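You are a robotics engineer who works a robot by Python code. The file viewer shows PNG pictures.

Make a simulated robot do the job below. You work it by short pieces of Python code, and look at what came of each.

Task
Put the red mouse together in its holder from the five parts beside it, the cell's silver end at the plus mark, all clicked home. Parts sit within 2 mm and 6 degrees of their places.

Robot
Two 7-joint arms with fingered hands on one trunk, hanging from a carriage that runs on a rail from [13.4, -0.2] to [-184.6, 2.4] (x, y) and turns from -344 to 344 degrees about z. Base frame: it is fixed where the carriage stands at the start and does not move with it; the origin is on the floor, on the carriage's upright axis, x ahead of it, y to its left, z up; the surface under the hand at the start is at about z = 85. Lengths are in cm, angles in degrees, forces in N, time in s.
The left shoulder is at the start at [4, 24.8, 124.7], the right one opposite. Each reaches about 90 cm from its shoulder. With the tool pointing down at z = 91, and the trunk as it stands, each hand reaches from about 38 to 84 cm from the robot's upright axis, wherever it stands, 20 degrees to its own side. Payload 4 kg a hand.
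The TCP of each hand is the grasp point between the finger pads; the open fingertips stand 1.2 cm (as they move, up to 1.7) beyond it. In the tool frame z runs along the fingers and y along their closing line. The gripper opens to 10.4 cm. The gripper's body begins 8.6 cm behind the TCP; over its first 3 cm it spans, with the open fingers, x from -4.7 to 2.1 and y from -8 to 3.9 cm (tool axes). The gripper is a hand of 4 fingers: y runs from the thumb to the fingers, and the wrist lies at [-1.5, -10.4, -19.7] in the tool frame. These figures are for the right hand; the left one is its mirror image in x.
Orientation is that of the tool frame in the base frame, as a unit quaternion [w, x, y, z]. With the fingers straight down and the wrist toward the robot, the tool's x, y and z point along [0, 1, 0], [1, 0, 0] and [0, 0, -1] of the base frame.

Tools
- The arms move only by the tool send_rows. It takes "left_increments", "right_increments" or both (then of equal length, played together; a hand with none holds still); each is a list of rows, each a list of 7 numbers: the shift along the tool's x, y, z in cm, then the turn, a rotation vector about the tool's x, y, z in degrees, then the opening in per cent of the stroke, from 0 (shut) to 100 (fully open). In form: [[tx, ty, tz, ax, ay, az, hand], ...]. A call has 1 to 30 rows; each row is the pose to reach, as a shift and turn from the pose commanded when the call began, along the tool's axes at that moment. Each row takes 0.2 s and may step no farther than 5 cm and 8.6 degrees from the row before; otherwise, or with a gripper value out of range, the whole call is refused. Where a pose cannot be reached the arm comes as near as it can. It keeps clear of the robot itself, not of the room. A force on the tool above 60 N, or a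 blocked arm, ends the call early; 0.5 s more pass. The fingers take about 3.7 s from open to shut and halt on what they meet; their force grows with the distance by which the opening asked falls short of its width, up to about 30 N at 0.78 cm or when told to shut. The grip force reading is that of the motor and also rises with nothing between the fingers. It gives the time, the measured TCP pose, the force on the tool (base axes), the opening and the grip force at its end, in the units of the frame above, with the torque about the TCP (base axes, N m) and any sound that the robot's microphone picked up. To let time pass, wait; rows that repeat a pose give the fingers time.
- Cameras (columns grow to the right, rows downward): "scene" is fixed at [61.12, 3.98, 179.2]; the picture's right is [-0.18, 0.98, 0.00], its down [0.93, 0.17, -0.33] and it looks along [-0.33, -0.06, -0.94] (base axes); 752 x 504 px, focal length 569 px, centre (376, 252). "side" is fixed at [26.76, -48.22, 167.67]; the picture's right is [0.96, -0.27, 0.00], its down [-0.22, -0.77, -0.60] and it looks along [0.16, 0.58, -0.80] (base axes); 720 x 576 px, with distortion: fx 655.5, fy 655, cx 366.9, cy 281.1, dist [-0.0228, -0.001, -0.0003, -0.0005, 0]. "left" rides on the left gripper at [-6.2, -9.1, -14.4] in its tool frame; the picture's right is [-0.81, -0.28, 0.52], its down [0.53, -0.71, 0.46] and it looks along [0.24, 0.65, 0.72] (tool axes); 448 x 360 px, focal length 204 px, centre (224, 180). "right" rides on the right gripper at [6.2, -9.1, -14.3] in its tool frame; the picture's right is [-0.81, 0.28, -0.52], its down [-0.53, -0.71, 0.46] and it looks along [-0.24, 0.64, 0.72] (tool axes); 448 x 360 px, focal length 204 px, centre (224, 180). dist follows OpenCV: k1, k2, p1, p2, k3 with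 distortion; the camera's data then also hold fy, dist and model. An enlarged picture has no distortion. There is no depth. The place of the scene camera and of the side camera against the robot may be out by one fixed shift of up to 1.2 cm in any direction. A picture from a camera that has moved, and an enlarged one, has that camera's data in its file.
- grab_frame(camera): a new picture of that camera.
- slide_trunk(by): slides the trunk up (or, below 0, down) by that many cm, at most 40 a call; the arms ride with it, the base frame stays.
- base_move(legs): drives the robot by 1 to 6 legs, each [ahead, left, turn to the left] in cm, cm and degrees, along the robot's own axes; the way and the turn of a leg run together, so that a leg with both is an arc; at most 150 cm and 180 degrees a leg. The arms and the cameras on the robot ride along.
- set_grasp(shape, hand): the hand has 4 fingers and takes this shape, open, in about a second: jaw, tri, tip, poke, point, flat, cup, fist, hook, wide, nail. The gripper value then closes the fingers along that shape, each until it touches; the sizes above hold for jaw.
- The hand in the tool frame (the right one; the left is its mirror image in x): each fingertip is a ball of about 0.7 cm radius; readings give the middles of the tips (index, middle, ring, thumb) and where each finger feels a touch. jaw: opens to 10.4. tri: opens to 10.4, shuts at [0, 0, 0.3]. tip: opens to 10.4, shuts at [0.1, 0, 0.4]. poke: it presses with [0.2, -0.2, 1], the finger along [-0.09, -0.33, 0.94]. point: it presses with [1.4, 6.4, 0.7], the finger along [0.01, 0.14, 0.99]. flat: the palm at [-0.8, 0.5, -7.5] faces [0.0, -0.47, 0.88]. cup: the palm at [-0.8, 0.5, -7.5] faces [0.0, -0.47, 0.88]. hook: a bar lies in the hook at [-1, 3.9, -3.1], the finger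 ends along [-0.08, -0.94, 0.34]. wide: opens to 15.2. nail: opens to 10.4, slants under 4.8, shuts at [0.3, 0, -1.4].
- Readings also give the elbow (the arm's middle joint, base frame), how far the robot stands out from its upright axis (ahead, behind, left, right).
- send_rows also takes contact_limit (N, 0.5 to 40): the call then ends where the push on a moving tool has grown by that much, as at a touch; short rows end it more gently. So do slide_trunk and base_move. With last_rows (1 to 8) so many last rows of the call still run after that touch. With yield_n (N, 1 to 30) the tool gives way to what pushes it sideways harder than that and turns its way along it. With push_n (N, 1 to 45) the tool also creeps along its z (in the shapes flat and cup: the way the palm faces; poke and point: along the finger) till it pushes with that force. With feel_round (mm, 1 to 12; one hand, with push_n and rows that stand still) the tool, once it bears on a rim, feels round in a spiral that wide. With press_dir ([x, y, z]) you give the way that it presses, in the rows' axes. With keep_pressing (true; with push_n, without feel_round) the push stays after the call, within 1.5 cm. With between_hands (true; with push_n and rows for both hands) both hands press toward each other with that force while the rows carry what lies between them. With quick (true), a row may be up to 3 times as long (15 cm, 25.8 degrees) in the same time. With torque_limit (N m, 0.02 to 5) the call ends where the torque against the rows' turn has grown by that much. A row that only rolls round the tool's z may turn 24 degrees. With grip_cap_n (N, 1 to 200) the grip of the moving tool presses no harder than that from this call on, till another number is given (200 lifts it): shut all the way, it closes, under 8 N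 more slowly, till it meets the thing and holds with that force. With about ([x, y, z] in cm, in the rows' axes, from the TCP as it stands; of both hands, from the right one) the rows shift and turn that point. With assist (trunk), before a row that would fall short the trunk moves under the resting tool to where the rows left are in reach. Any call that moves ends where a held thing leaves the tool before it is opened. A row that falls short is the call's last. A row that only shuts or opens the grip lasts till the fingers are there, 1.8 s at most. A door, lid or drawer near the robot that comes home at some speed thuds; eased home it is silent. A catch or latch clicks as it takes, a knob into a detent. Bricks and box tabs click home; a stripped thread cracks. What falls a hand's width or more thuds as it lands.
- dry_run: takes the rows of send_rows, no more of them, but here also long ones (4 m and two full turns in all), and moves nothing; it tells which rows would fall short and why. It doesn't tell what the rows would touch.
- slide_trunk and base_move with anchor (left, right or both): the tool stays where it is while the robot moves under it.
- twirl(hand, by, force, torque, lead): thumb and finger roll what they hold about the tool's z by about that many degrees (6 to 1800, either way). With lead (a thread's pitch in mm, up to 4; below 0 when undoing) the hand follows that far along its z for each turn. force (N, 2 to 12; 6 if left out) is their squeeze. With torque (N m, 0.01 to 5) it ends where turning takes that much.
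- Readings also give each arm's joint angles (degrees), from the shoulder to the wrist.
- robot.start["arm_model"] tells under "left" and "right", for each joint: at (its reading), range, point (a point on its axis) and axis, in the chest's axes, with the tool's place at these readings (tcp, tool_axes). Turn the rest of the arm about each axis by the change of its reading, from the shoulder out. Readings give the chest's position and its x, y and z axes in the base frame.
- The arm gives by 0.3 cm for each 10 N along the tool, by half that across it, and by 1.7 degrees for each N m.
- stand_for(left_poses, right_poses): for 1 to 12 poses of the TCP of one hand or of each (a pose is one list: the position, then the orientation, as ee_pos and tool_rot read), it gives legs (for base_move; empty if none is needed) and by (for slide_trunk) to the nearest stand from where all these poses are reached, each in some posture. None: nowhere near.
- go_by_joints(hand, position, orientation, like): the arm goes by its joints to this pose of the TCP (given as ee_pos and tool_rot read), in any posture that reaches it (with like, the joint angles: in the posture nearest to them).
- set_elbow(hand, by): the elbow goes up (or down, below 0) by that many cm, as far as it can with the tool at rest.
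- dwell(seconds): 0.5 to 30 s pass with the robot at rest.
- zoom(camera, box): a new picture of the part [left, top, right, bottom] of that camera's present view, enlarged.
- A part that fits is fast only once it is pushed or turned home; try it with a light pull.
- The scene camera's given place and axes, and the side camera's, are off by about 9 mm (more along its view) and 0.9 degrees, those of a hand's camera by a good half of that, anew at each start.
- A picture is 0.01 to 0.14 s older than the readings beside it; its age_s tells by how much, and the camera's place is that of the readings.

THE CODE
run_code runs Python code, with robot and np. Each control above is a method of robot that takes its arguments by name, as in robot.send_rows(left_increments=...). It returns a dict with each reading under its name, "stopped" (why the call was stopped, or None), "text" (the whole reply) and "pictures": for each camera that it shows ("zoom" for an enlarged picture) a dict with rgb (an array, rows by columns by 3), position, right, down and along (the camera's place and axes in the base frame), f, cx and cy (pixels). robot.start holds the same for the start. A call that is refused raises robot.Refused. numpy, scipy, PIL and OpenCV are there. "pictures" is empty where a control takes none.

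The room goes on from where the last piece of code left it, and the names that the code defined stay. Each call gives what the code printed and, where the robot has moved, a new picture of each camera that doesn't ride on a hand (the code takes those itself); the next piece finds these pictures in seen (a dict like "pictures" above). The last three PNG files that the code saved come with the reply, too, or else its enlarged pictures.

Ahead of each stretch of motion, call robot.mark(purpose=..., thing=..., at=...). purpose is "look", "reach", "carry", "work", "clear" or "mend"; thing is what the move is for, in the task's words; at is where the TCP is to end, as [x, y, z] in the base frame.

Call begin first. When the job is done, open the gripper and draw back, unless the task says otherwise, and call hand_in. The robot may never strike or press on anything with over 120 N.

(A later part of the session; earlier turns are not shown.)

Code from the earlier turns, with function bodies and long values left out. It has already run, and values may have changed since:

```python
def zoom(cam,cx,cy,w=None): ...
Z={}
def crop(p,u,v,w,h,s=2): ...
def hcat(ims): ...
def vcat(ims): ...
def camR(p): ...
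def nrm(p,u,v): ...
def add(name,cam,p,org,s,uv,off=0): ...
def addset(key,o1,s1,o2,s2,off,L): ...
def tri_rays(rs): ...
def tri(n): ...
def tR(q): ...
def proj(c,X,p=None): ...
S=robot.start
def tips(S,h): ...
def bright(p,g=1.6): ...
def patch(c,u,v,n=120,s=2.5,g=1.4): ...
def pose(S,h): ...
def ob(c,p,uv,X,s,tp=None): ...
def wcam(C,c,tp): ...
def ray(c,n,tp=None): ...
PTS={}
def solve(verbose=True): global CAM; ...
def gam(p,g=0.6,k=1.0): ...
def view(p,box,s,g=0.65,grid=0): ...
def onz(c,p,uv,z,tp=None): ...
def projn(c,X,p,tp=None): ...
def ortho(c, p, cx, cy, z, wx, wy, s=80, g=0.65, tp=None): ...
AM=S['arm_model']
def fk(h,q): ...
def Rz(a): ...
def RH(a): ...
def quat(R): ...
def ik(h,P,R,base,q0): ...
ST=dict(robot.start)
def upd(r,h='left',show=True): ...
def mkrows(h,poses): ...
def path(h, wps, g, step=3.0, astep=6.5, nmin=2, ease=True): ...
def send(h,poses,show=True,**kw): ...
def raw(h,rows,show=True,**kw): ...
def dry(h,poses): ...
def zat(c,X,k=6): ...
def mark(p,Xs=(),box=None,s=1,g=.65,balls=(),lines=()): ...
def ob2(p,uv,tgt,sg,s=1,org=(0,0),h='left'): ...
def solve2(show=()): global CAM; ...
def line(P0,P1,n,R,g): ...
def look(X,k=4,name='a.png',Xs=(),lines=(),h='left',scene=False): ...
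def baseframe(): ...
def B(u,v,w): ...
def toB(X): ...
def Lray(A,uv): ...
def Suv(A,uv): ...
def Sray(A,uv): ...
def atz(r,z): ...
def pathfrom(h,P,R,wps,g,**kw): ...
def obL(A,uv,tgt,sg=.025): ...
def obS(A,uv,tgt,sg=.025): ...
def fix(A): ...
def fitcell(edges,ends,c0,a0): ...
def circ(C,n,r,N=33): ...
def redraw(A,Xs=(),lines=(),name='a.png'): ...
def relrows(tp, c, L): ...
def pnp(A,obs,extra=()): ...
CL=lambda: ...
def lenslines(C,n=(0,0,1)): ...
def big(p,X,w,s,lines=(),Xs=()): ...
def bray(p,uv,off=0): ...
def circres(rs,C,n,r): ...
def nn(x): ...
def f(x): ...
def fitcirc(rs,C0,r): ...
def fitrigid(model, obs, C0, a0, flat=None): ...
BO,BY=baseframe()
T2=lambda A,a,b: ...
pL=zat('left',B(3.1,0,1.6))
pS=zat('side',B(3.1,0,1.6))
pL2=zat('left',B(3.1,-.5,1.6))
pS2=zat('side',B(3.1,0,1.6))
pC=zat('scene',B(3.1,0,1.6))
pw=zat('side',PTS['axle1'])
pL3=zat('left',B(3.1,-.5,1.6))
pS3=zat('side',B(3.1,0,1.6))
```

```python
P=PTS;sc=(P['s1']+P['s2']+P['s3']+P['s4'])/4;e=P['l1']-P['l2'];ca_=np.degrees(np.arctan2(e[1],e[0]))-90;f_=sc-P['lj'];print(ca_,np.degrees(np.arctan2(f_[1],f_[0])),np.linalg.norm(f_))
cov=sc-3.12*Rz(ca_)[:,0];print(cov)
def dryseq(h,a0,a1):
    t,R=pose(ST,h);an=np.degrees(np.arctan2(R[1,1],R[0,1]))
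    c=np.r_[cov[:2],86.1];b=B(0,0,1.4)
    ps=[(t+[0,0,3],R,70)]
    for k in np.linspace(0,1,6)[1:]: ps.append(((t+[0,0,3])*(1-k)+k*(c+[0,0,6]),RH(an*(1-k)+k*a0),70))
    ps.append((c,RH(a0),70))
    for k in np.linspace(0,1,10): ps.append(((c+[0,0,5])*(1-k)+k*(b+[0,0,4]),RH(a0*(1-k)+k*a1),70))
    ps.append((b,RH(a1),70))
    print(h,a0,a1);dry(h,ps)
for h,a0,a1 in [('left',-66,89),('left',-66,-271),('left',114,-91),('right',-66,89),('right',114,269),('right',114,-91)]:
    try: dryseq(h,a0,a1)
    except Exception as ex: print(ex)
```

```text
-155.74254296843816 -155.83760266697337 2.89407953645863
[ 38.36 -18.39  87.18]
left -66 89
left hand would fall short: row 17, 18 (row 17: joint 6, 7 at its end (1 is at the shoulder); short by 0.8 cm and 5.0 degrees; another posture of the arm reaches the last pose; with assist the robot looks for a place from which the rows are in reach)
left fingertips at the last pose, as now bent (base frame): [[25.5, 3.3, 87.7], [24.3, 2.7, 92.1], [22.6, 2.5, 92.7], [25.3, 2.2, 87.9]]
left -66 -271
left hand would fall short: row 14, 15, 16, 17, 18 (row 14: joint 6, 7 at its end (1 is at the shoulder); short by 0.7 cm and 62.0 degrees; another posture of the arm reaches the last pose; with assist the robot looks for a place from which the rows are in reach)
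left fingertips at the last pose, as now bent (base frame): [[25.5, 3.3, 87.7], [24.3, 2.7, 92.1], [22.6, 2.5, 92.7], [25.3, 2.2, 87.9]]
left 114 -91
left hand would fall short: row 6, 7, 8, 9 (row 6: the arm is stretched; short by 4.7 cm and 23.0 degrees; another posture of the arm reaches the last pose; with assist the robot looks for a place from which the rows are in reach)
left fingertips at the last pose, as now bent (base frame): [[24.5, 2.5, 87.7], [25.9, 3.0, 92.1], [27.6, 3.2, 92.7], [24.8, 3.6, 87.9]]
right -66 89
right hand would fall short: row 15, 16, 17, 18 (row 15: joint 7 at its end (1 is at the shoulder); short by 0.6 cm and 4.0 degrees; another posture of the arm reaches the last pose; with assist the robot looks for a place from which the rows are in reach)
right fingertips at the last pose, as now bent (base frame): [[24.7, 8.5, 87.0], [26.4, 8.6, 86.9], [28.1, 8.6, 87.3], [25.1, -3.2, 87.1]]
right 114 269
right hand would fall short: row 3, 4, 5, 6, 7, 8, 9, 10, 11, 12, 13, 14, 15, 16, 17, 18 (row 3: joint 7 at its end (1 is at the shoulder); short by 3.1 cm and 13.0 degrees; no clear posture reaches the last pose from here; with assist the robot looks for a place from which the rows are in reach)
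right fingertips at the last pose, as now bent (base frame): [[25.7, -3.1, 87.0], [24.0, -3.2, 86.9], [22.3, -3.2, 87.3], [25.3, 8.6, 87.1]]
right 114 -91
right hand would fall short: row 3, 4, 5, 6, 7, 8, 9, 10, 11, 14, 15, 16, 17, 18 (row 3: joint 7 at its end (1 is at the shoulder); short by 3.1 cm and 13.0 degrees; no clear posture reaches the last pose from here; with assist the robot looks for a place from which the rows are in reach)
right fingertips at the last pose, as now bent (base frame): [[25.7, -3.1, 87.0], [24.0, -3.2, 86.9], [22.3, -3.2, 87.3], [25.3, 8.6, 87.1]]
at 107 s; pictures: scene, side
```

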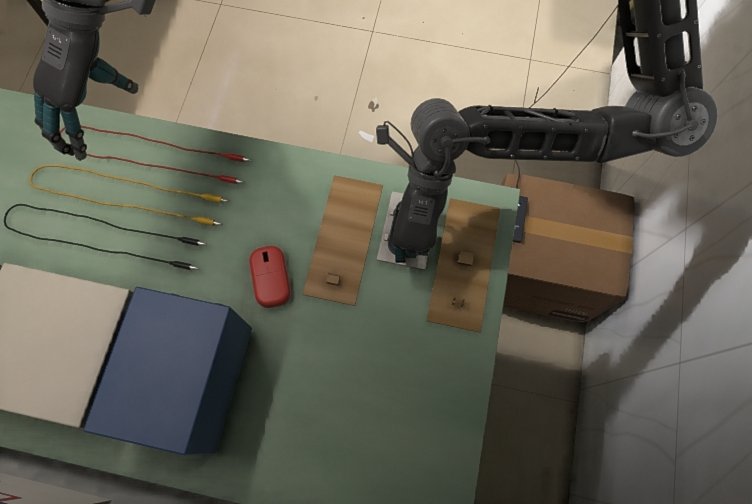

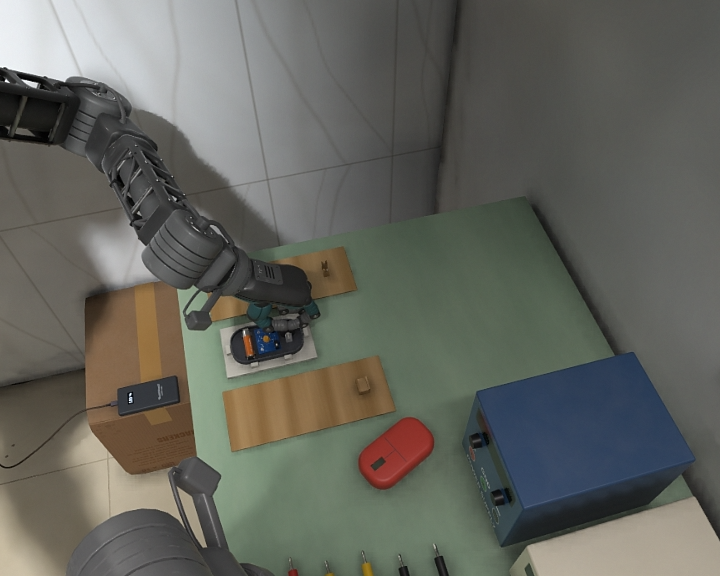

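```python
rg=np.array(AM['left']['range'])
for base in [(-24,-19.7,124.7),(-24,-19.7,135),(-24,-19.7,141),(-24,-19.7,146),(-20,-5,124.7),(-20,-5,135),(-24,-8,130),(-16,0,140)]:
    q=np.array(ST['left_joint angles']);out=[]
    c=np.r_[cov[:2],86.1];b=B(0,0,1.4)
    q,e,el=ik('left',c,RH(-66),base,q);out.append((q.round(0).tolist(),round(e,2)))
    for k in np.linspace(0,1,10):
        q,e,el=ik('left',(c+[0,0,5])*(1-k)+k*(b+[0,0,4]),RH(-66+155*k),base,q)
    out.append((q.round(0).tolist(),round(e,2)))
    q,e,el=ik('left',b,RH(89),base,q);out.append((q.round(0).tolist(),round(e,2),el.round(0).tolist()))
    print(base,*out,sep='\n   ')
```

```text
(-24, -19.7, 124.7)
   ([49.0, 16.0, -52.0, 69.0, 52.0, -58.0, -11.0], np.float64(0.0))
   ([117.0, 9.0, -147.0, 99.0, 115.0, -76.0, 172.0], np.float64(0.49))
   ([111.0, 9.0, -147.0, 95.0, 113.0, -75.0, 172.0], np.float64(1.08), [19.0, 15.0, 134.0])
(-24, -19.7, 135)
   ([46.0, 11.0, -54.0, 53.0, 54.0, -45.0, -21.0], np.float64(0.0))
   ([61.0, 29.0, -90.0, 90.0, 59.0, -113.0, 172.0], np.float64(0.02))
   ([61.0, 27.0, -95.0, 85.0, 59.0, -107.0, 172.0], np.float64(0.01), [17.0, 24.0, 120.0])
(-24, -19.7, 141)
   ([46.0, 4.0, -54.0, 35.0, 61.0, -37.0, -33.0], np.float64(0.0))
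   ([11.0, -15.0, -9.0, 82.0, -47.0, -112.0, 111.0], np.float64(0.01))
   ([12.0, -12.0, -11.0, 75.0, -41.0, -108.0, 117.0], np.float64(0.0), [-5.0, 12.0, 111.0])
(-24, -19.7, 146)
   ([49.0, -7.0, -45.0, 11.0, 70.0, -29.0, -57.0], np.float64(1.1))
   ([12.0, -11.0, -12.0, 73.0, -39.0, -107.0, 119.0], np.float64(0.0))
   ([15.0, -8.0, -16.0, 64.0, -33.0, -103.0, 126.0], np.float64(0.0), [-3.0, 13.0, 116.0])
(-20, -5, 124.7)
   ([58.0, 1.0, -68.0, 58.0, 60.0, -52.0, -12.0], np.float64(0.0))
   ([112.0, -3.0, -136.0, 92.0, 111.0, -82.0, 172.0], np.float64(0.01))
   ([108.0, -7.0, -141.0, 89.0, 112.0, -78.0, 172.0], np.float64(0.02), [17.0, 16.0, 133.0])
(-20, -5, 135)
   ([55.0, -7.0, -73.0, 38.0, 68.0, -39.0, -26.0], np.float64(0.0))
   ([71.0, 10.0, -105.0, 82.0, 68.0, -107.0, 172.0], np.float64(0.01))
   ([68.0, 8.0, -107.0, 77.0, 66.0, -103.0, 171.0], np.float64(0.01), [16.0, 23.0, 122.0])
(-24, -8, 130)
   ([59.0, -4.0, -68.0, 39.0, 68.0, -45.0, -26.0], np.float64(0.0))
   ([90.0, 9.0, -120.0, 83.0, 88.0, -97.0, 171.0], np.float64(0.01))
   ([81.0, 10.0, -116.0, 79.0, 80.0, -98.0, 170.0], np.float64(0.01), [15.0, 22.0, 124.0])
(-16, 0, 140)
   ([51.0, -16.0, -80.0, 27.0, 75.0, -33.0, -33.0], np.float64(0.02))
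   ([64.0, 4.0, -106.0, 78.0, 61.0, -106.0, 172.0], np.float64(0.01))
   ([54.0, 3.0, -99.0, 71.0, 49.0, -106.0, 166.0], np.float64(0.01), [14.0, 23.0, 120.0])
at 107 s; pictures: none, as the robot has not moved
```

```python
def drystand(dx,dth,dz,h='left',a0=-66):
    t,R=pose(ST,h);an=np.degrees(np.arctan2(R[1,1],R[0,1]));ax=np.array([-24.1,.4,0])
    T=lambda P,a:(Rz(-dth)@(np.array(P)-ax-[dx,0,dz])+ax,RH(a-dth),70)
    c=np.r_[cov[:2],86.1];b=B(0,0,1.4);c6=T(c+[0,0,6],a0)[0]
    ps=[((t+[0,0,3])*(1-k)+k*c6,RH(an*(1-k)+k*(a0-dth)),70) for k in np.linspace(0,1,6)]
    ps.append(T(c,a0))
    for k in np.linspace(0,1,12): ps.append(T((c+[0,0,5])*(1-k)+k*(b+[0,0,3.3]),a0*(1-k)+k*89))
    ps+=[T(b,a) for a in (89,94,99,104,109,114)]
    print(dx,dth,dz,robot.dry_run(**{h+'_increments':mkrows(h,ps)})['text'].split('\n')[0][:170])
for a in [(0,0,6),(0,0,11),(0,0,16),(4,0,20),(-6,-12,8),(-6,-12,14),(-6,0,5)]: drystand(*a)
```

```text
0 0 6 left hand would fall short: row 22, 23, 24, 25 (row 22: joint 6, 7 at its end (1 is at the shoulder); short by 0.2 cm and 6.0 degrees; another posture of the arm reaches 
0 0 11 left hand would fall short: row 24, 25 (row 24: joint 6, 7 at its end (1 is at the shoulder); short by 0.3 cm and 7.0 degrees; another posture of the arm reaches the last
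0 0 16 every row is in reach
4 0 20 every row is in reach
-6 -12 8 left hand would fall short: row 23, 24, 25 (row 23: joint 6, 7 at its end (1 is at the shoulder); short by 0.1 cm and 4.0 degrees; another posture of the arm reaches the 
-6 -12 14 every row is in reach
-6 0 5 left hand would fall short: row 25 (row 25: joint 6, 7 at its end (1 is at the shoulder); short by 0.2 cm and 7.0 degrees; another posture of the arm reaches the last pos
at 107 s; pictures: scene, side
```

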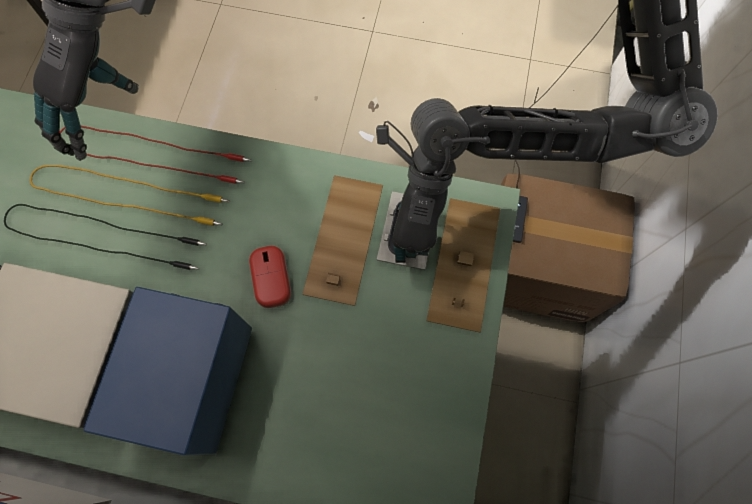

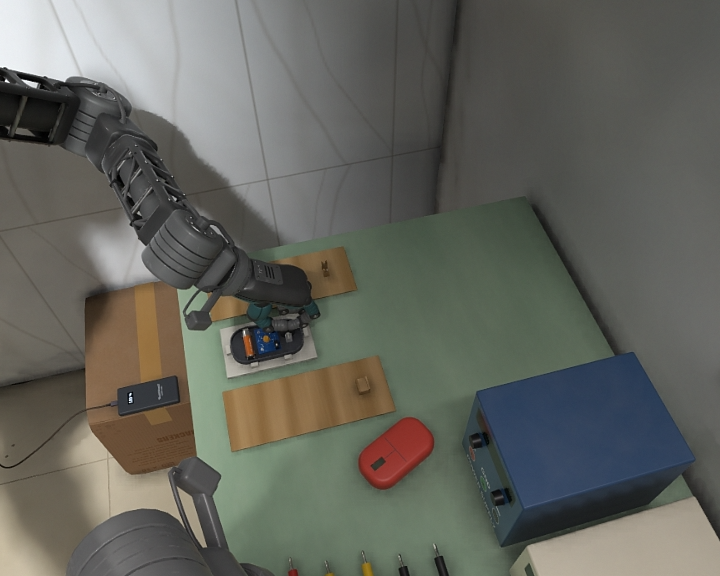

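```python
t,R=pose(ST,'left')
robot.mark(purpose='clear',thing='wheel',at=list(map(float,t+[0,0,13.4])))
r=upd(robot.slide_trunk(by=14))
ZB=[zat(c,B(0,0,.5)) for c in ['scene','side']]
hcat([big(p,B(3.1,0,1.6),120,6.6) for p in ZB]).save('a.png')
vcat([ortho(p['c'],p,BO[0],BO[1],BO[2]+.5,12,7.5,100) for p in ZB]).save('b.png')
```

```text
time: 109.0
left_ee_pos: [28.54, 3.08, 100.41]
left_tool_rot: [-0.004, 0.715, 0.699, 0.005]
left_ft_force: [-0.3, -1.0, -0.6]
left_wrist_torque: [0.0, 0.01, 0.04]
left_width: 0.0
left_grip_force: 3.5
left_shape: nail
left_fingertips: [[-0.37, 0.47, -1.39], [0.77, -0.27, -5.37], [2.45, -0.57, -6.09], [-0.15, -0.76, -1.54]]
left_joint angles: [24.6, 43.6, -48.6, 119.3, 11.9, -87.7, 70.9]
left_elbow: [6.83, 37.78, 116.74]
robot x, y, heading: [-24.17, 0.45, -19.7]
chest position: [-23.87, 0.36, 138.66]
heading -1.3 zaxis [ 0.    0.01 -1.  ] tips [[29.0, 2.68, 101.8], [27.77, 2.93, 101.95]]
at 109 s; pictures: scene, side, a.png, b.png
```

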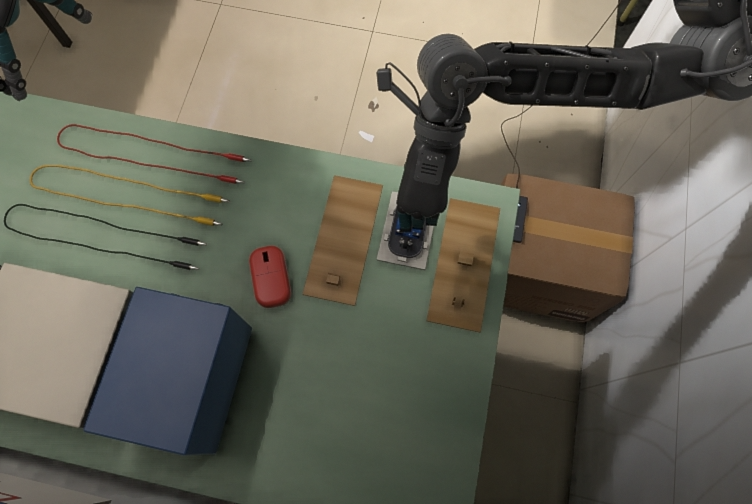

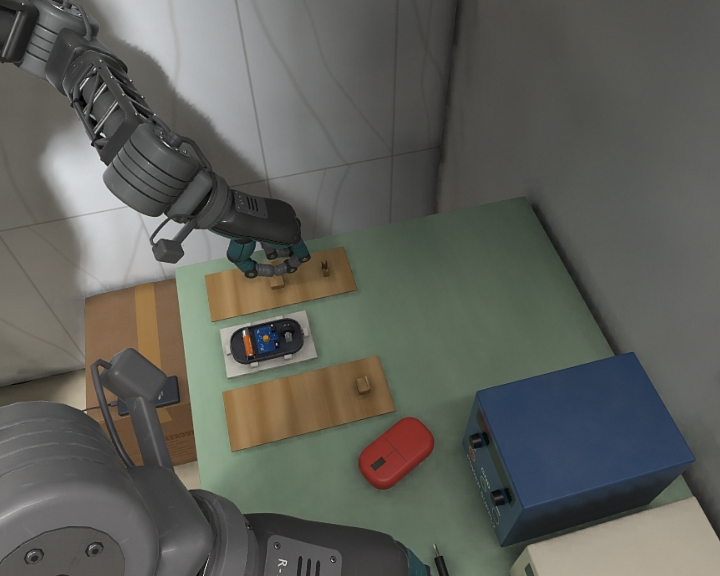

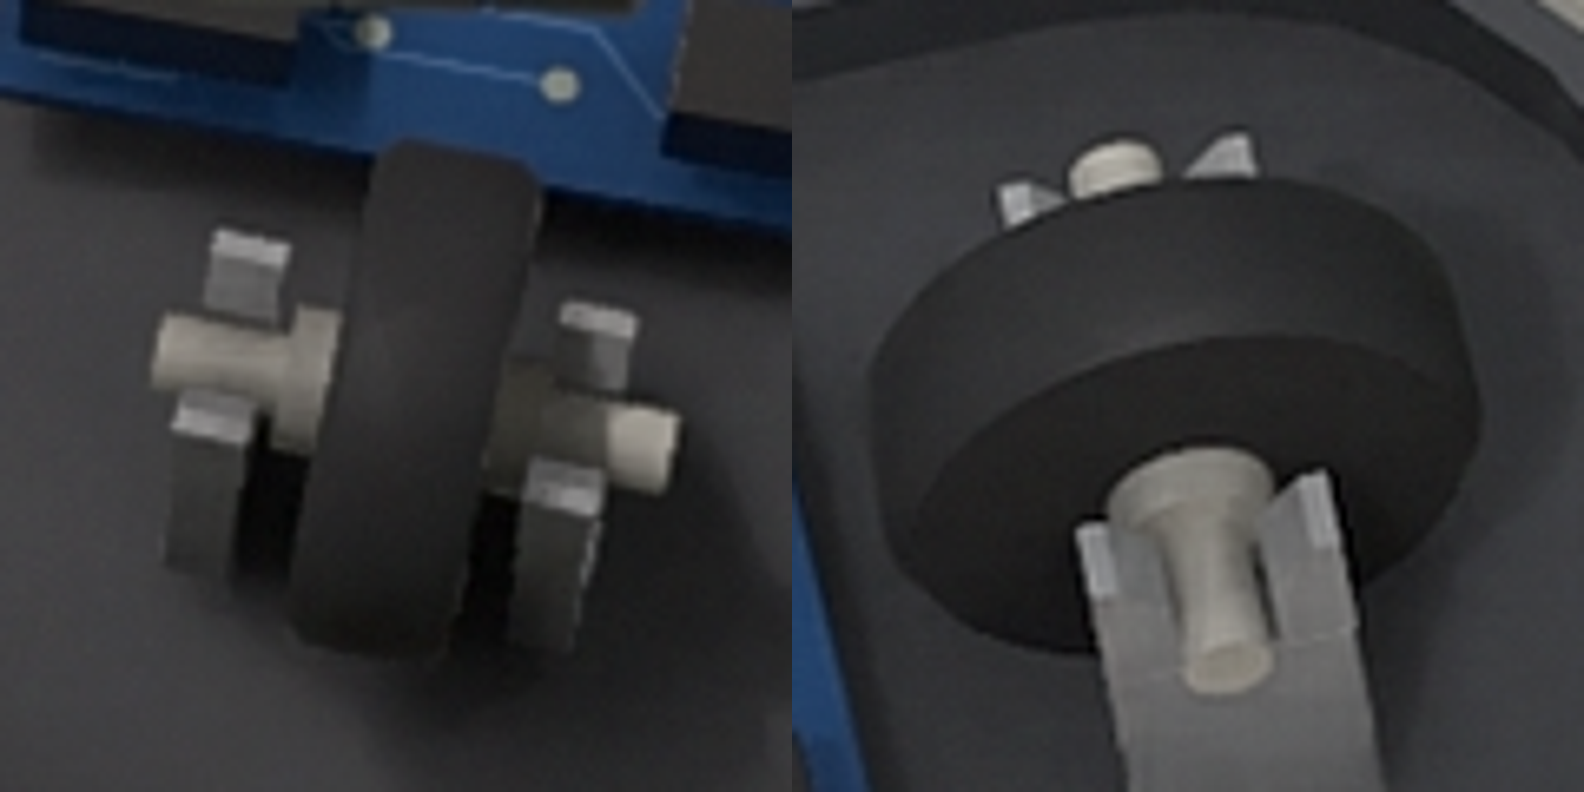

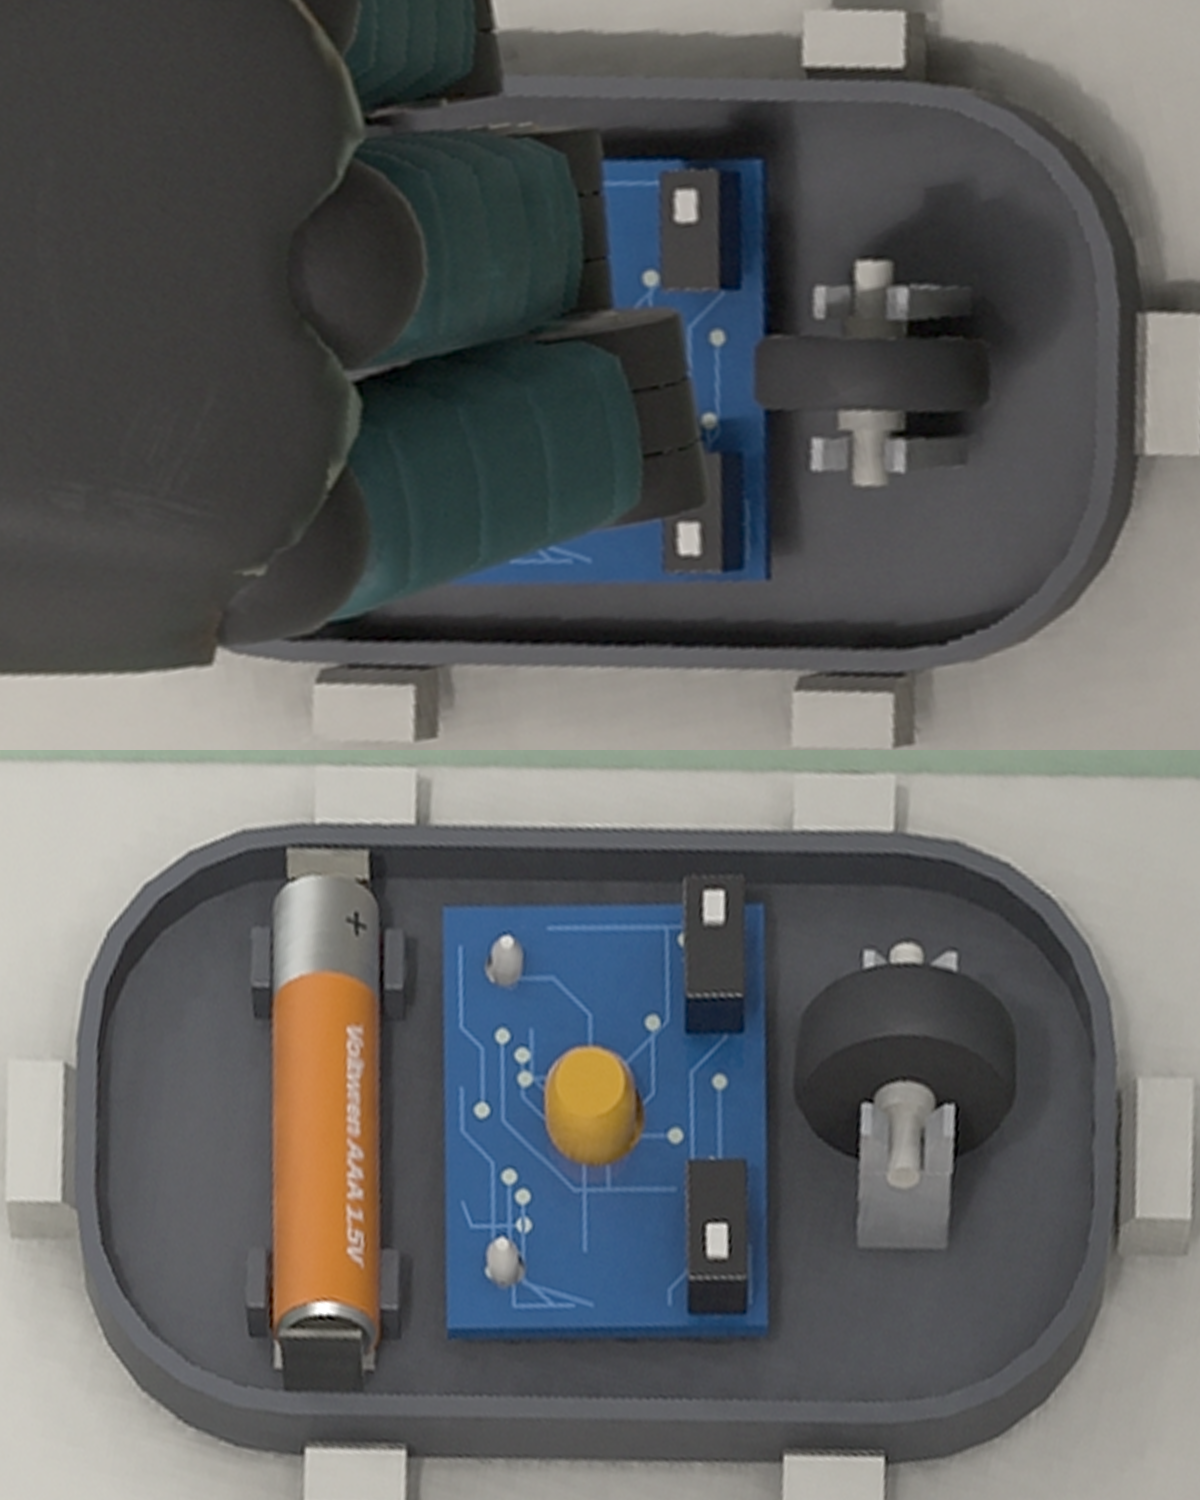

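```python
for n,a,b in [('near',(158,348),(1229,668)),('far',(676,452),(1116,164)),('f1a',(253,238),(1098,560)),('f1b',(212,428),(1322,510)),('f2a far',(637,318),(1010,184)),('f2b far',(600,505),(1241,135)),('pad0',(560,85),(0,0))][:-1]:
    X,e=tri_rays([bray(ZB[0],a),bray(ZB[1],b,792)]);print(n,toB(X),round(e,3))
print('on stand',PTS['axle1'][2]-PTS['wb3'][2])
```

```text
near [ 3.02 -1.02  1.37] 0.001
far [3.03 1.21 1.38] 0.005
f1a [ 2.63 -0.72  1.82] 0.016
f1b [ 3.47 -0.71  1.78] 0.006
f2a far [2.63 0.94 1.81] 0.005
f2b far [3.48 0.95 1.79] 0.009
on stand 1.4074229144486736
at 109 s; pictures: none, as the robot has not moved
```

```python
print('box',onz('scene',S['pictures']['scene'],(225,303),100),onz('scene',S['pictures']['scene'],(135,288),100))
a0=ca_+90;G=np.r_[cov[:2],88.6]+Rz(a0)@[.1,0,0]
robot.mark(purpose='reach',thing='red cover',at=[float(G[0]),float(G[1]),86.2])
r=upd(robot.set_grasp(shape='tri',hand='left'),show=False);print(ST['left_fingertips'])
r=send('left',path('left',[(G+[-.4,.8,3.5],RH(a0+2)),(G,RH(a0))],68,step=2.2),grip_cap_n=8)
CN=['s1','s2','s3','s4','l1','l2','lj']
A35=look(cov+Rz(ca_)@[1.8,0,-.5],k=2.2,Xs=[PTS[n] for n in CN],scene=True)
```

```text
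box [ 46.82 -20.03 100.  ] [ 47.22 -33.01 100.  ]
[[-0.81, 5.44, 0.44], [0.98, 5.52, 0.43], [2.49, -0.74, -5.57], [-0.08, -5.75, 0.12]]
time: 113.5
left_ee_pos: [38.4, -18.76, 88.57]
left_tool_rot: [0.001, 0.977, 0.211, 0.0]
left_ft_force: [-0.1, 0.7, 0.7]
left_wrist_torque: [0.01, -0.03, -0.03]
left_width: 7.22
left_grip_force: 0.1
left_shape: tri
left_fingertips: [[-0.82, 4.2, 0.41], [0.93, 4.19, 0.37], [2.42, -0.64, -5.5], [0.01, -4.23, 0.27]]
left_joint angles: [48.8, 10.3, -61.2, 48.7, 59.6, -40.8, -19.7]
left_elbow: [12.93, 17.2, 118.45]
left joints allow a turn about the tool's z of: [20.0, -90.0]
robot x, y, heading: [-24.17, 0.45, -19.7]
chest position: [-23.87, 0.35, 138.62]
heading -65.63 zaxis [ 0. -0. -1.] tips [[39.39, -22.92, 88.17], [36.66, -14.9, 88.29]]
at 114 s; pictures: scene, side, a.png, sa.png
```

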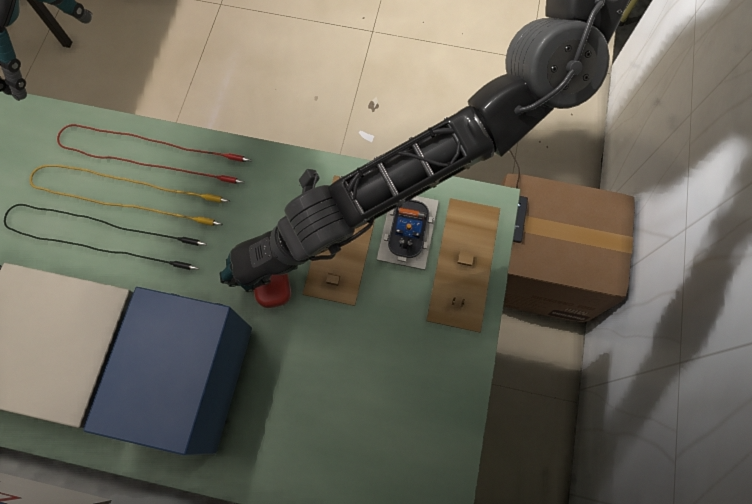

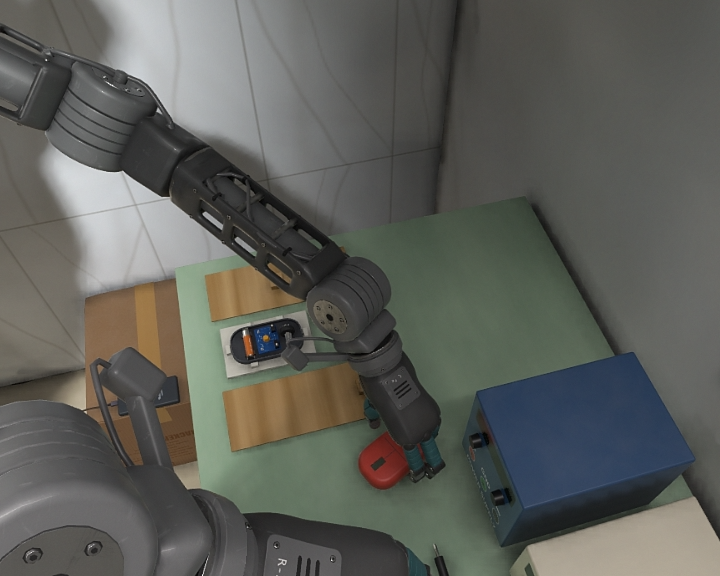

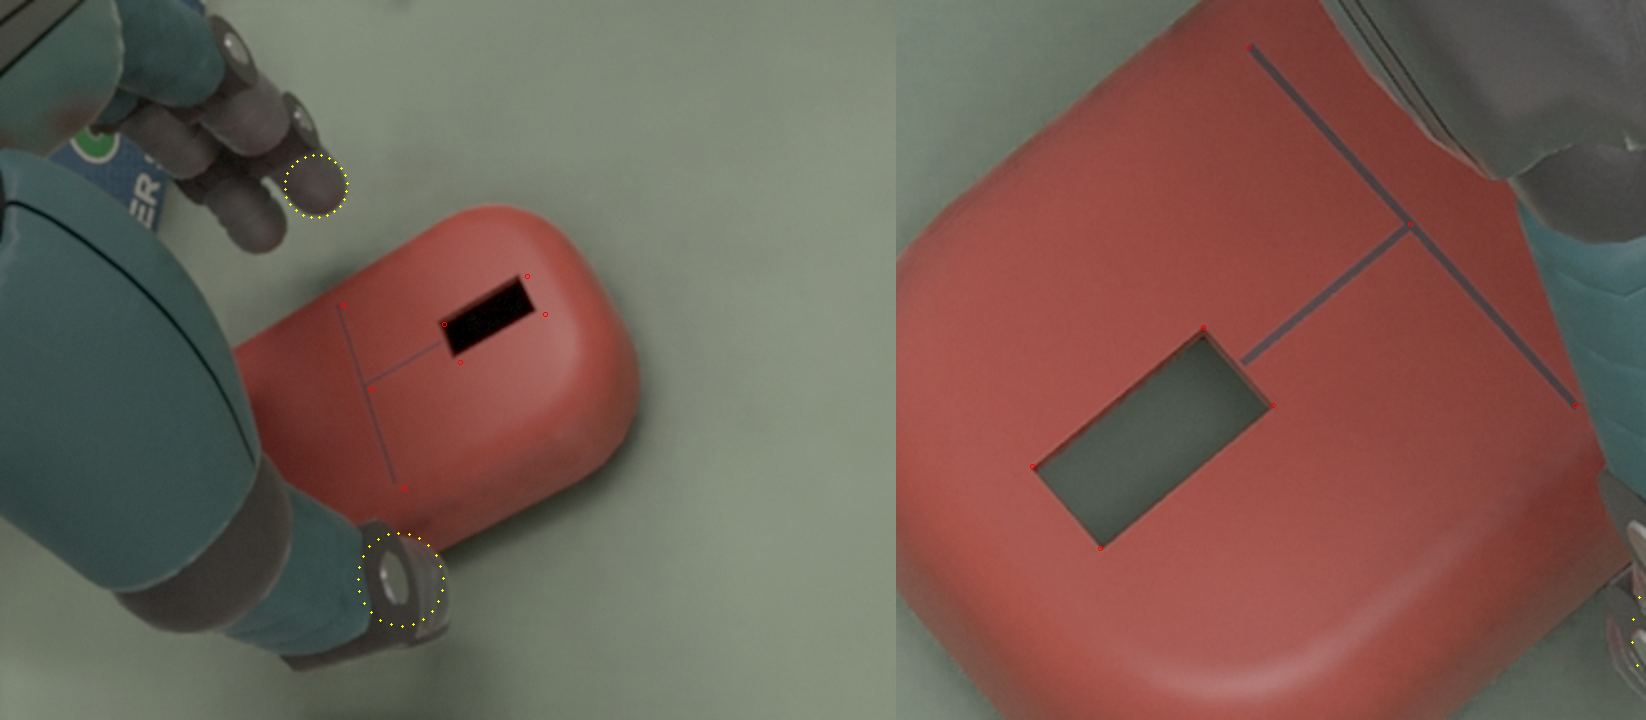

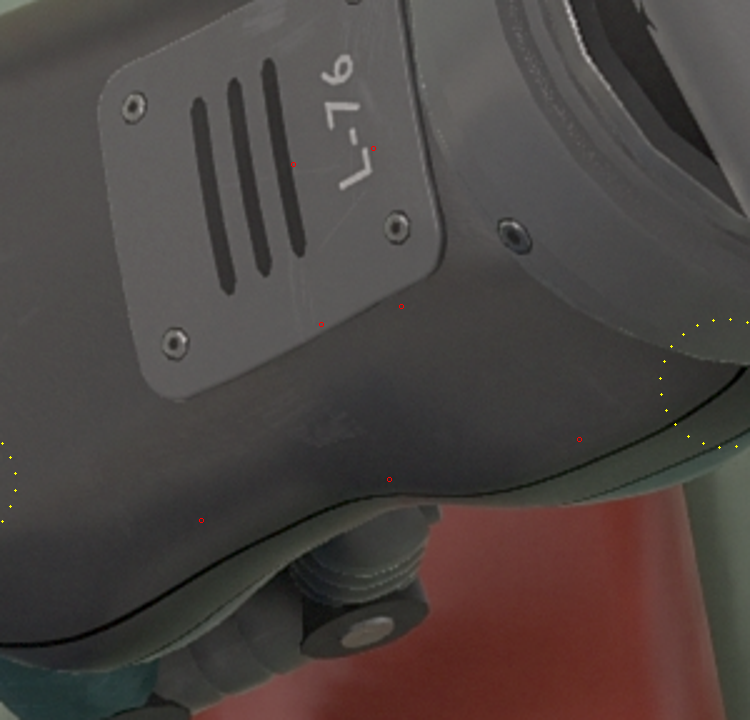

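```python
pnp(A35,dict(s1=(519,274),s2=(537,311),s3=(454,359),s4=(438,322),l1=(338,305),l2=(396,483),lj=(364,385)))
CM={n:Rz(ca_).T@(PTS[n]-cov) for n in CN};print(CM)
t,R=A35[0]['tp'];g=R.T@(cov-t);print(g)
dx,dy=g[0]-.03,g[1]+.1;dz=g[2]+2.2-1.15
r=raw('left',[[dx*.7,dy*.7,dz*.35,0,0,0,68],[dx,dy,dz*.7,0,0,0,68],[dx,dy,dz-.25,0,0,0,66]],show=False)
r=raw('left',[[0,0,0,0,0,0,66]]*2+[[0,0,0,0,0,0,0]],push_n=2.5,grip_cap_n=8)
A36=look(cov+Rz(ca_)@[1.8,0,-.5],k=2.2,Xs=[PTS[n] for n in CN])
```

```text
pnp [-0.17  0.1   0.03 -0.08  0.    0.03] 0.03845508910026041
{'s1': array([4.08, 0.45, 0.  ]), 's2': array([ 4.07, -0.45,  0.01]), 's3': array([ 2.17, -0.44, -0.01]), 's4': array([ 2.16,  0.45, -0.01]), 'l1': array([0.22, 2.1 , 0.  ]), 'l2': array([ 0.22, -2.1 , -0.04]), 'lj': array([ 0.23,  0.  , -0.01])}
[ 0.23 -0.19  1.41]
time: 116.9
left_ee_pos: [38.49, -18.4, 86.26]
left_tool_rot: [0.001, 0.978, 0.207, 0.0]
left_ft_force: [0.7, 1.5, 3.0]
left_mean force: [0.0, -0.04, 1.21]
left_wrist_torque: [0.03, -0.04, 0.04]
left_width: 5.36
left_grip_force: 7.6
left_shape: tri
left_fingertips: [[-0.9, 3.35, 0.44], [0.83, 3.33, 0.38], [2.51, -0.63, -6.41], [0.02, -3.57, 0.32]]
left_touch: [[-0.91, 2.73, 0.3], [0.89, 2.86, 0.58], -, [-0.09, -3.17, 0.42]]
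left_joint angles: [48.4, 7.4, -60.3, 41.8, 62.5, -38.1, -26.1]
left_elbow: [12.37, 15.46, 118.02]
left joints allow a turn about the tool's z of: [10.0, -90.0]
robot x, y, heading: [-24.17, 0.45, -19.7]
chest position: [-23.86, 0.36, 138.63]
heading -66.1 zaxis [ 0. -0. -1.] tips [[39.02, -21.83, 85.83], [37.06, -15.13, 85.93]]
at 117 s; pictures: scene, side, a.png
```

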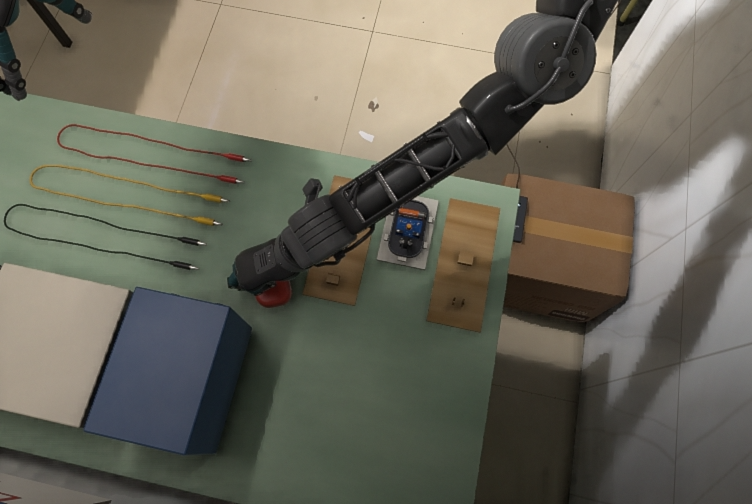

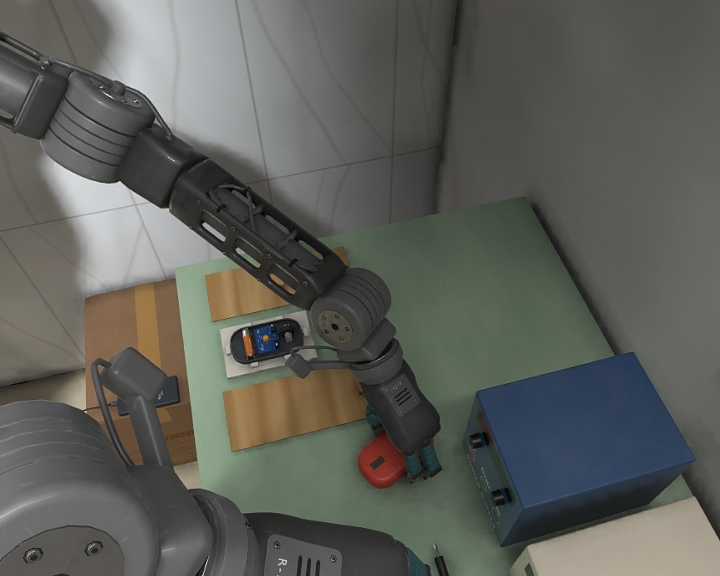

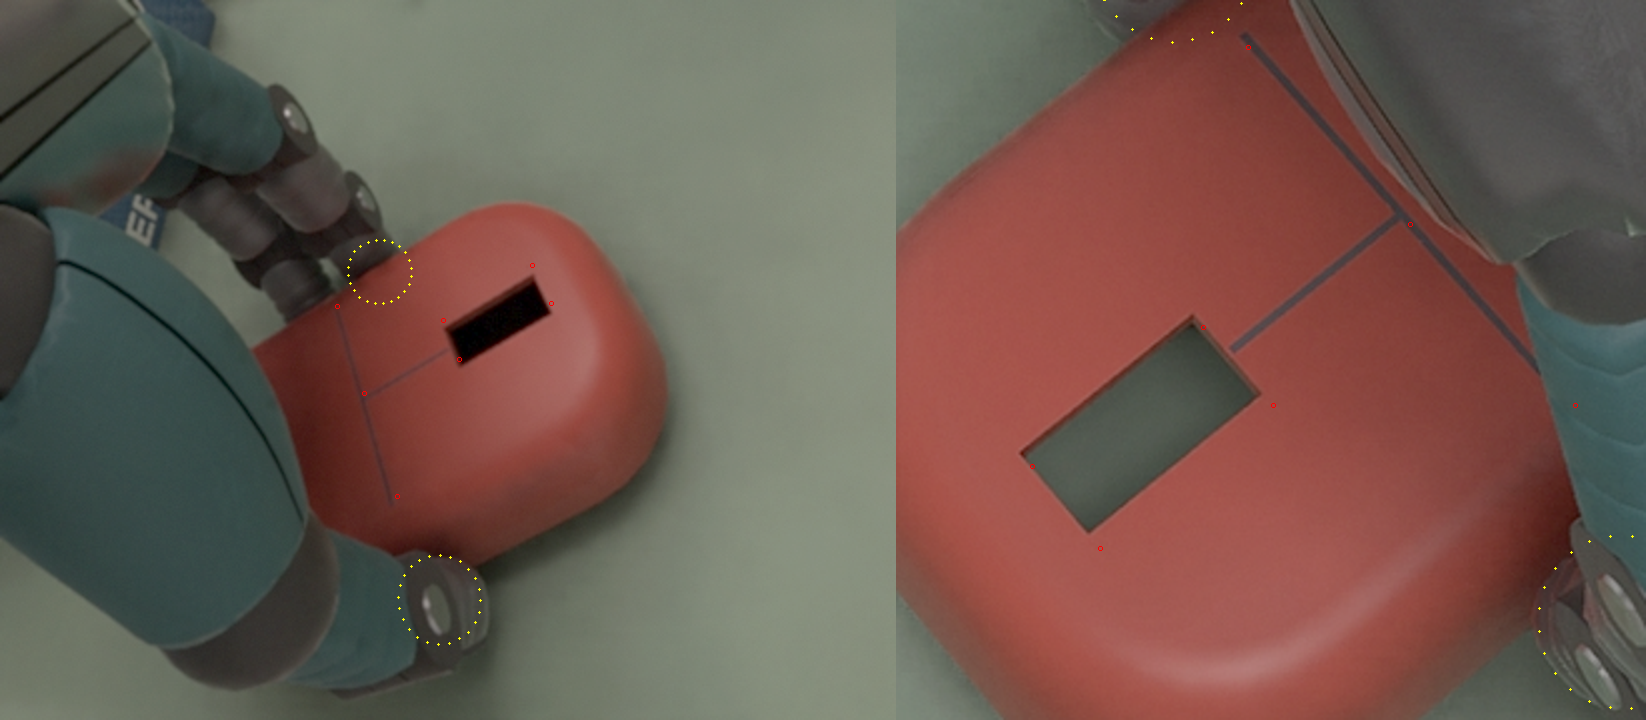

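```python
t,R=pose(ST,'left');Rg=RH(BY+90)
goal=B(-.07,.03,1.7)-Rg@np.array([.05,-.17,1.25])
robot.mark(purpose='carry',thing='red cover',at=list(map(float,goal-[0,0,1.2])))
ps=line(t,t+[0,0,1.3],2,R,0)+pathfrom('left',t+[0,0,1.3],R,[(t+[-.8,1.2,4],RH(-58)),((t+goal)/2+[0,0,4],RH(12)),(goal+[.3,-.5,2.2],RH(85)),(goal,Rg)],0,step=1.6,astep=7.1)
print(len(ps));dd=robot.dry_run(left_increments=mkrows('left',ps))['text'];print(dd)
if dd.startswith('every'):
    r=send('left',ps)
    KN=['Bb1','Bb2','Bb3','Bf1','Bf2','Bf3','Bf4','Bd2','Bd3']
    A37=look(B(3,-.5,2),k=2.2,Xs=[PTS[n] for n in KN],scene=True)
```

```text
30
every row is in reach
left fingertips at the last pose, as now bent (base frame): [[26.2, 6.2, 88.3], [24.5, 6.2, 88.3], [22.8, 2.3, 95.1], [25.3, -0.7, 88.4]]
time: 123.8
left_ee_pos: [25.32, 2.9, 88.61]
left_tool_rot: [-0.002, 0.005, 1.0, 0.0]
left_ft_force: [0.5, -0.1, 0.1]
left_wrist_torque: [-0.02, -0.02, -0.03]
left_width: 5.3
left_grip_force: 8.1
left_shape: tri
left_fingertips: [[-0.8, 3.3, 0.32], [0.83, 3.33, 0.38], [2.53, -0.42, -6.61], [-0.15, -3.65, 0.34]]
left_touch: [[-0.83, 2.87, 0.36], [0.82, 2.77, 0.38], -, [-0.09, -3.15, 0.29]]
left_joint angles: [45.8, 24.1, -76.4, 80.7, 41.6, -113.6, 163.7]
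left_elbow: [13.12, 24.63, 117.89]
left joints allow a turn about the tool's z of: [170.0, -10.0]
robot x, y, heading: [-24.17, 0.45, -19.7]
chest position: [-23.88, 0.35, 138.62]
heading 89.43 zaxis [-0.  0. -1.] tips [[26.15, 6.19, 88.29], [25.43, -0.75, 88.27]]
at 124 s; pictures: scene, side, a.png, sa.png
```

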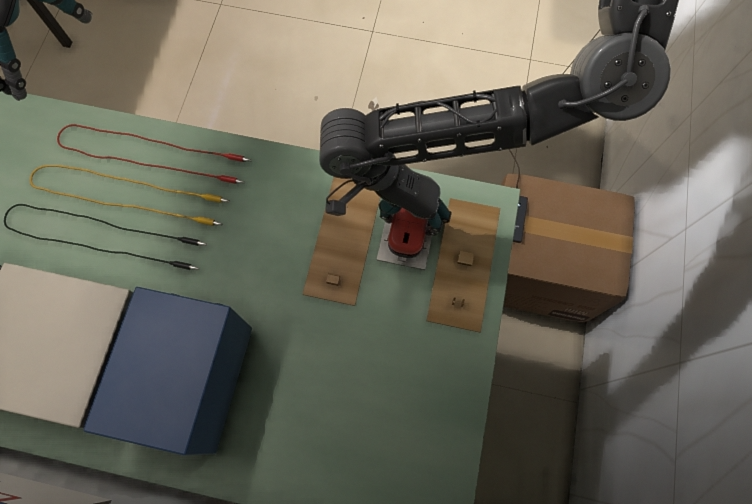

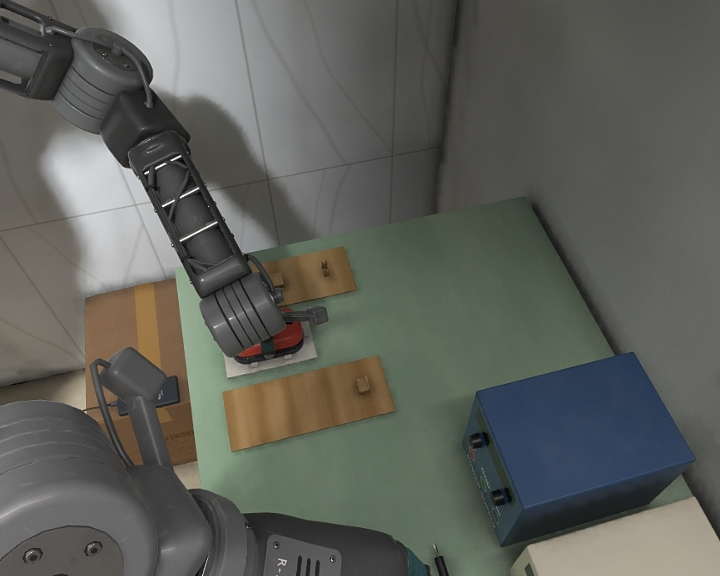

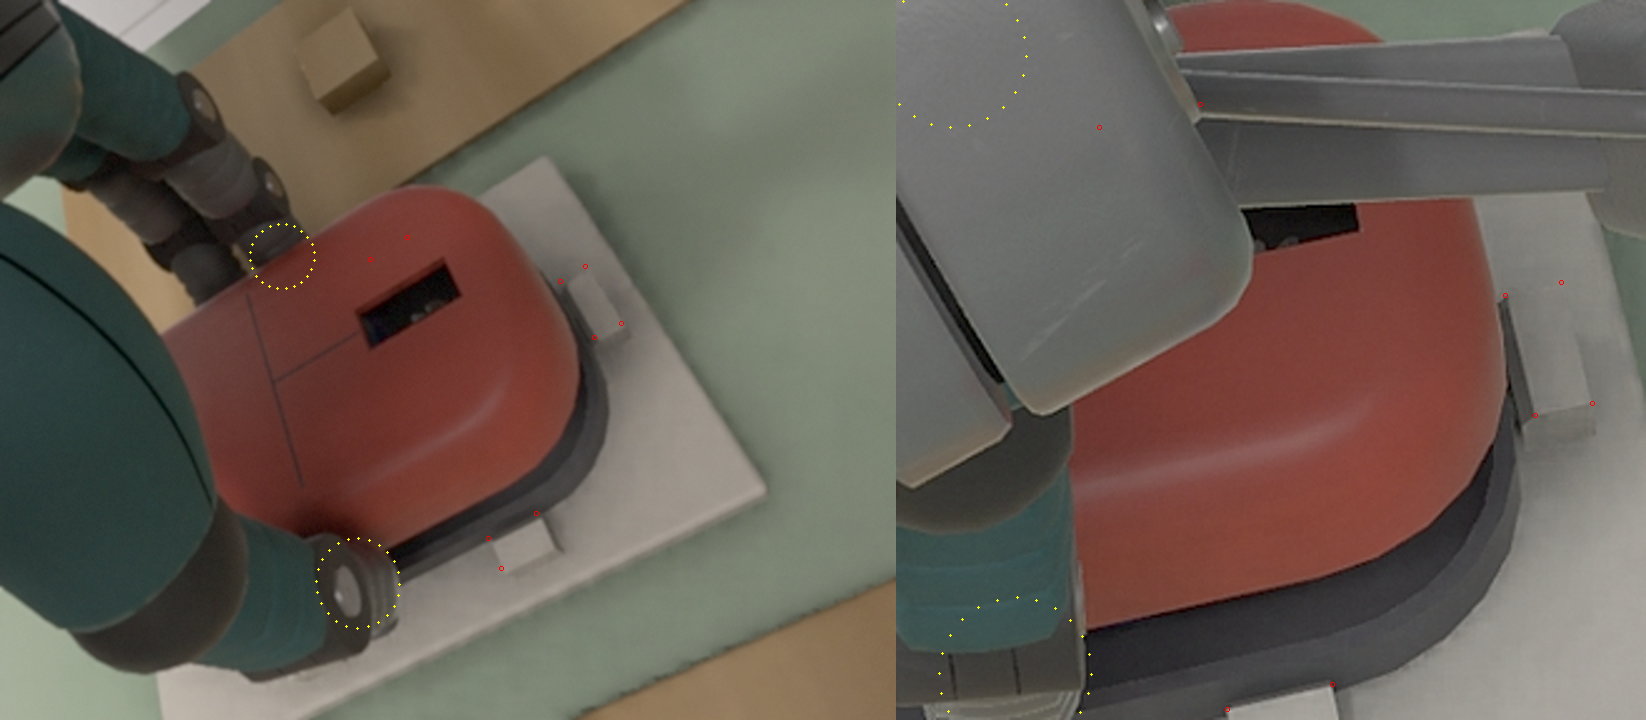

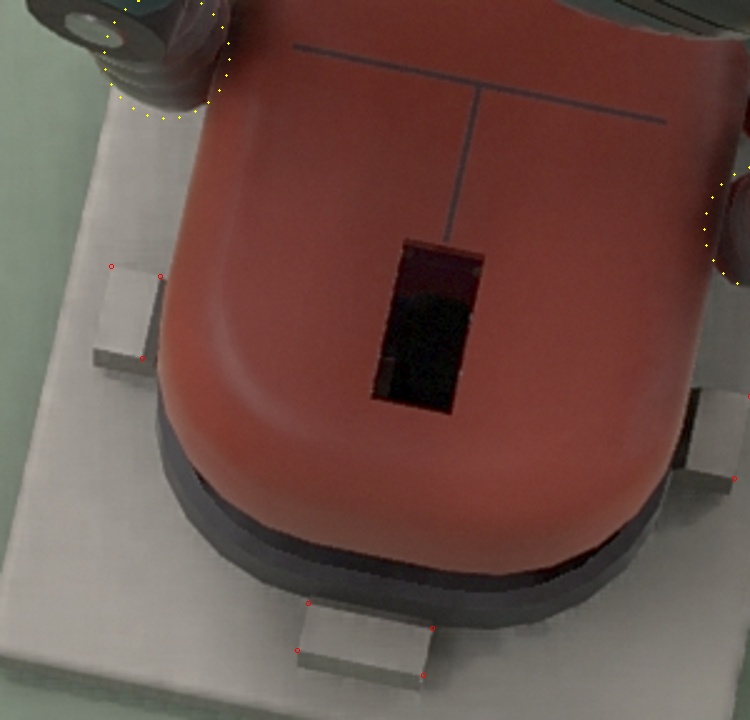

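```python
def Cray(A,uv): b=A[2]['box'];return ray('scene',nrm(A[2],b[0]+uv[0]/2.5,b[1]+uv[1]/2.5))
pnp(A37,dict(Bb1=(507,573),Bb2=(494,543),Bb3=(542,518),Bf1=(598,342),Bf4=(625,327),Bf3=(589,270),Bf2=(565,285)))
for n in CM: CM[n][2]=0
lo=dict(s1=(444,258),s2=(462,296),s3=(368,350),s4=(355,310),l1=(248,294),l2=(302,488),lj=(273,383))
co=dict(s1=(451,414),s2=(371,399),s3=(404,239),s4=(485,254),l1=(666,122),l2=(294,46),lj=(478,84))
cv_,cR=fitrigid(CM,[(n,Lray(A37,u)) for n,u in lo.items()]+[(n,Cray(A37,u)) for n,u in co.items()]+[('s2',Sray(A37,(1361,231)))],B(0,0,3.7),0)
print('top',toB(cv_),'bottom',toB(cv_+cR@[0,0,-2.2]),BY)
def rrect(C,M,a=5.2,b=2.92,r=2.3):
    L=[]
    for k,(sx,sy) in enumerate([(1,1),(-1,1),(-1,-1),(1,-1)]):
        for t in np.radians(np.linspace(90*k,90*k+90,7)): L.append(C+M@[sx*(a-r)+r*np.cos(t),sy*(b-r)+r*np.sin(t),0])
    return L+L[:1]
LN=[rrect(cv_+cR@[0,0,-2.2],cR),rrect(B(-.07,.03,.5),Rz(BY))]
p1=zat('side',B(0,0,1));p2=zat('scene',B(1,0,1))
big(p1,B(0,0,1),520,2.6,LN).crop((0,300,1352,1100)).save('a.png')
hcat([mark(A37[0],s=2,lines=LN),big(p2,B(2,0,1),300,2.5,LN)]).save('b.png')
```

```text
pnp [-0.02  0.08  0.09 -0.02  0.02 -0.08] 0.012770573806820007
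fit [25.41  2.77 89.67 -0.96  0.92 -0.93] max res 0.0240364228429506
top [-0.01  0.04  3.76] bottom [-0.04 -0.    1.56] -0.9294461695800307
at 124 s; pictures: a.png, b.png
```

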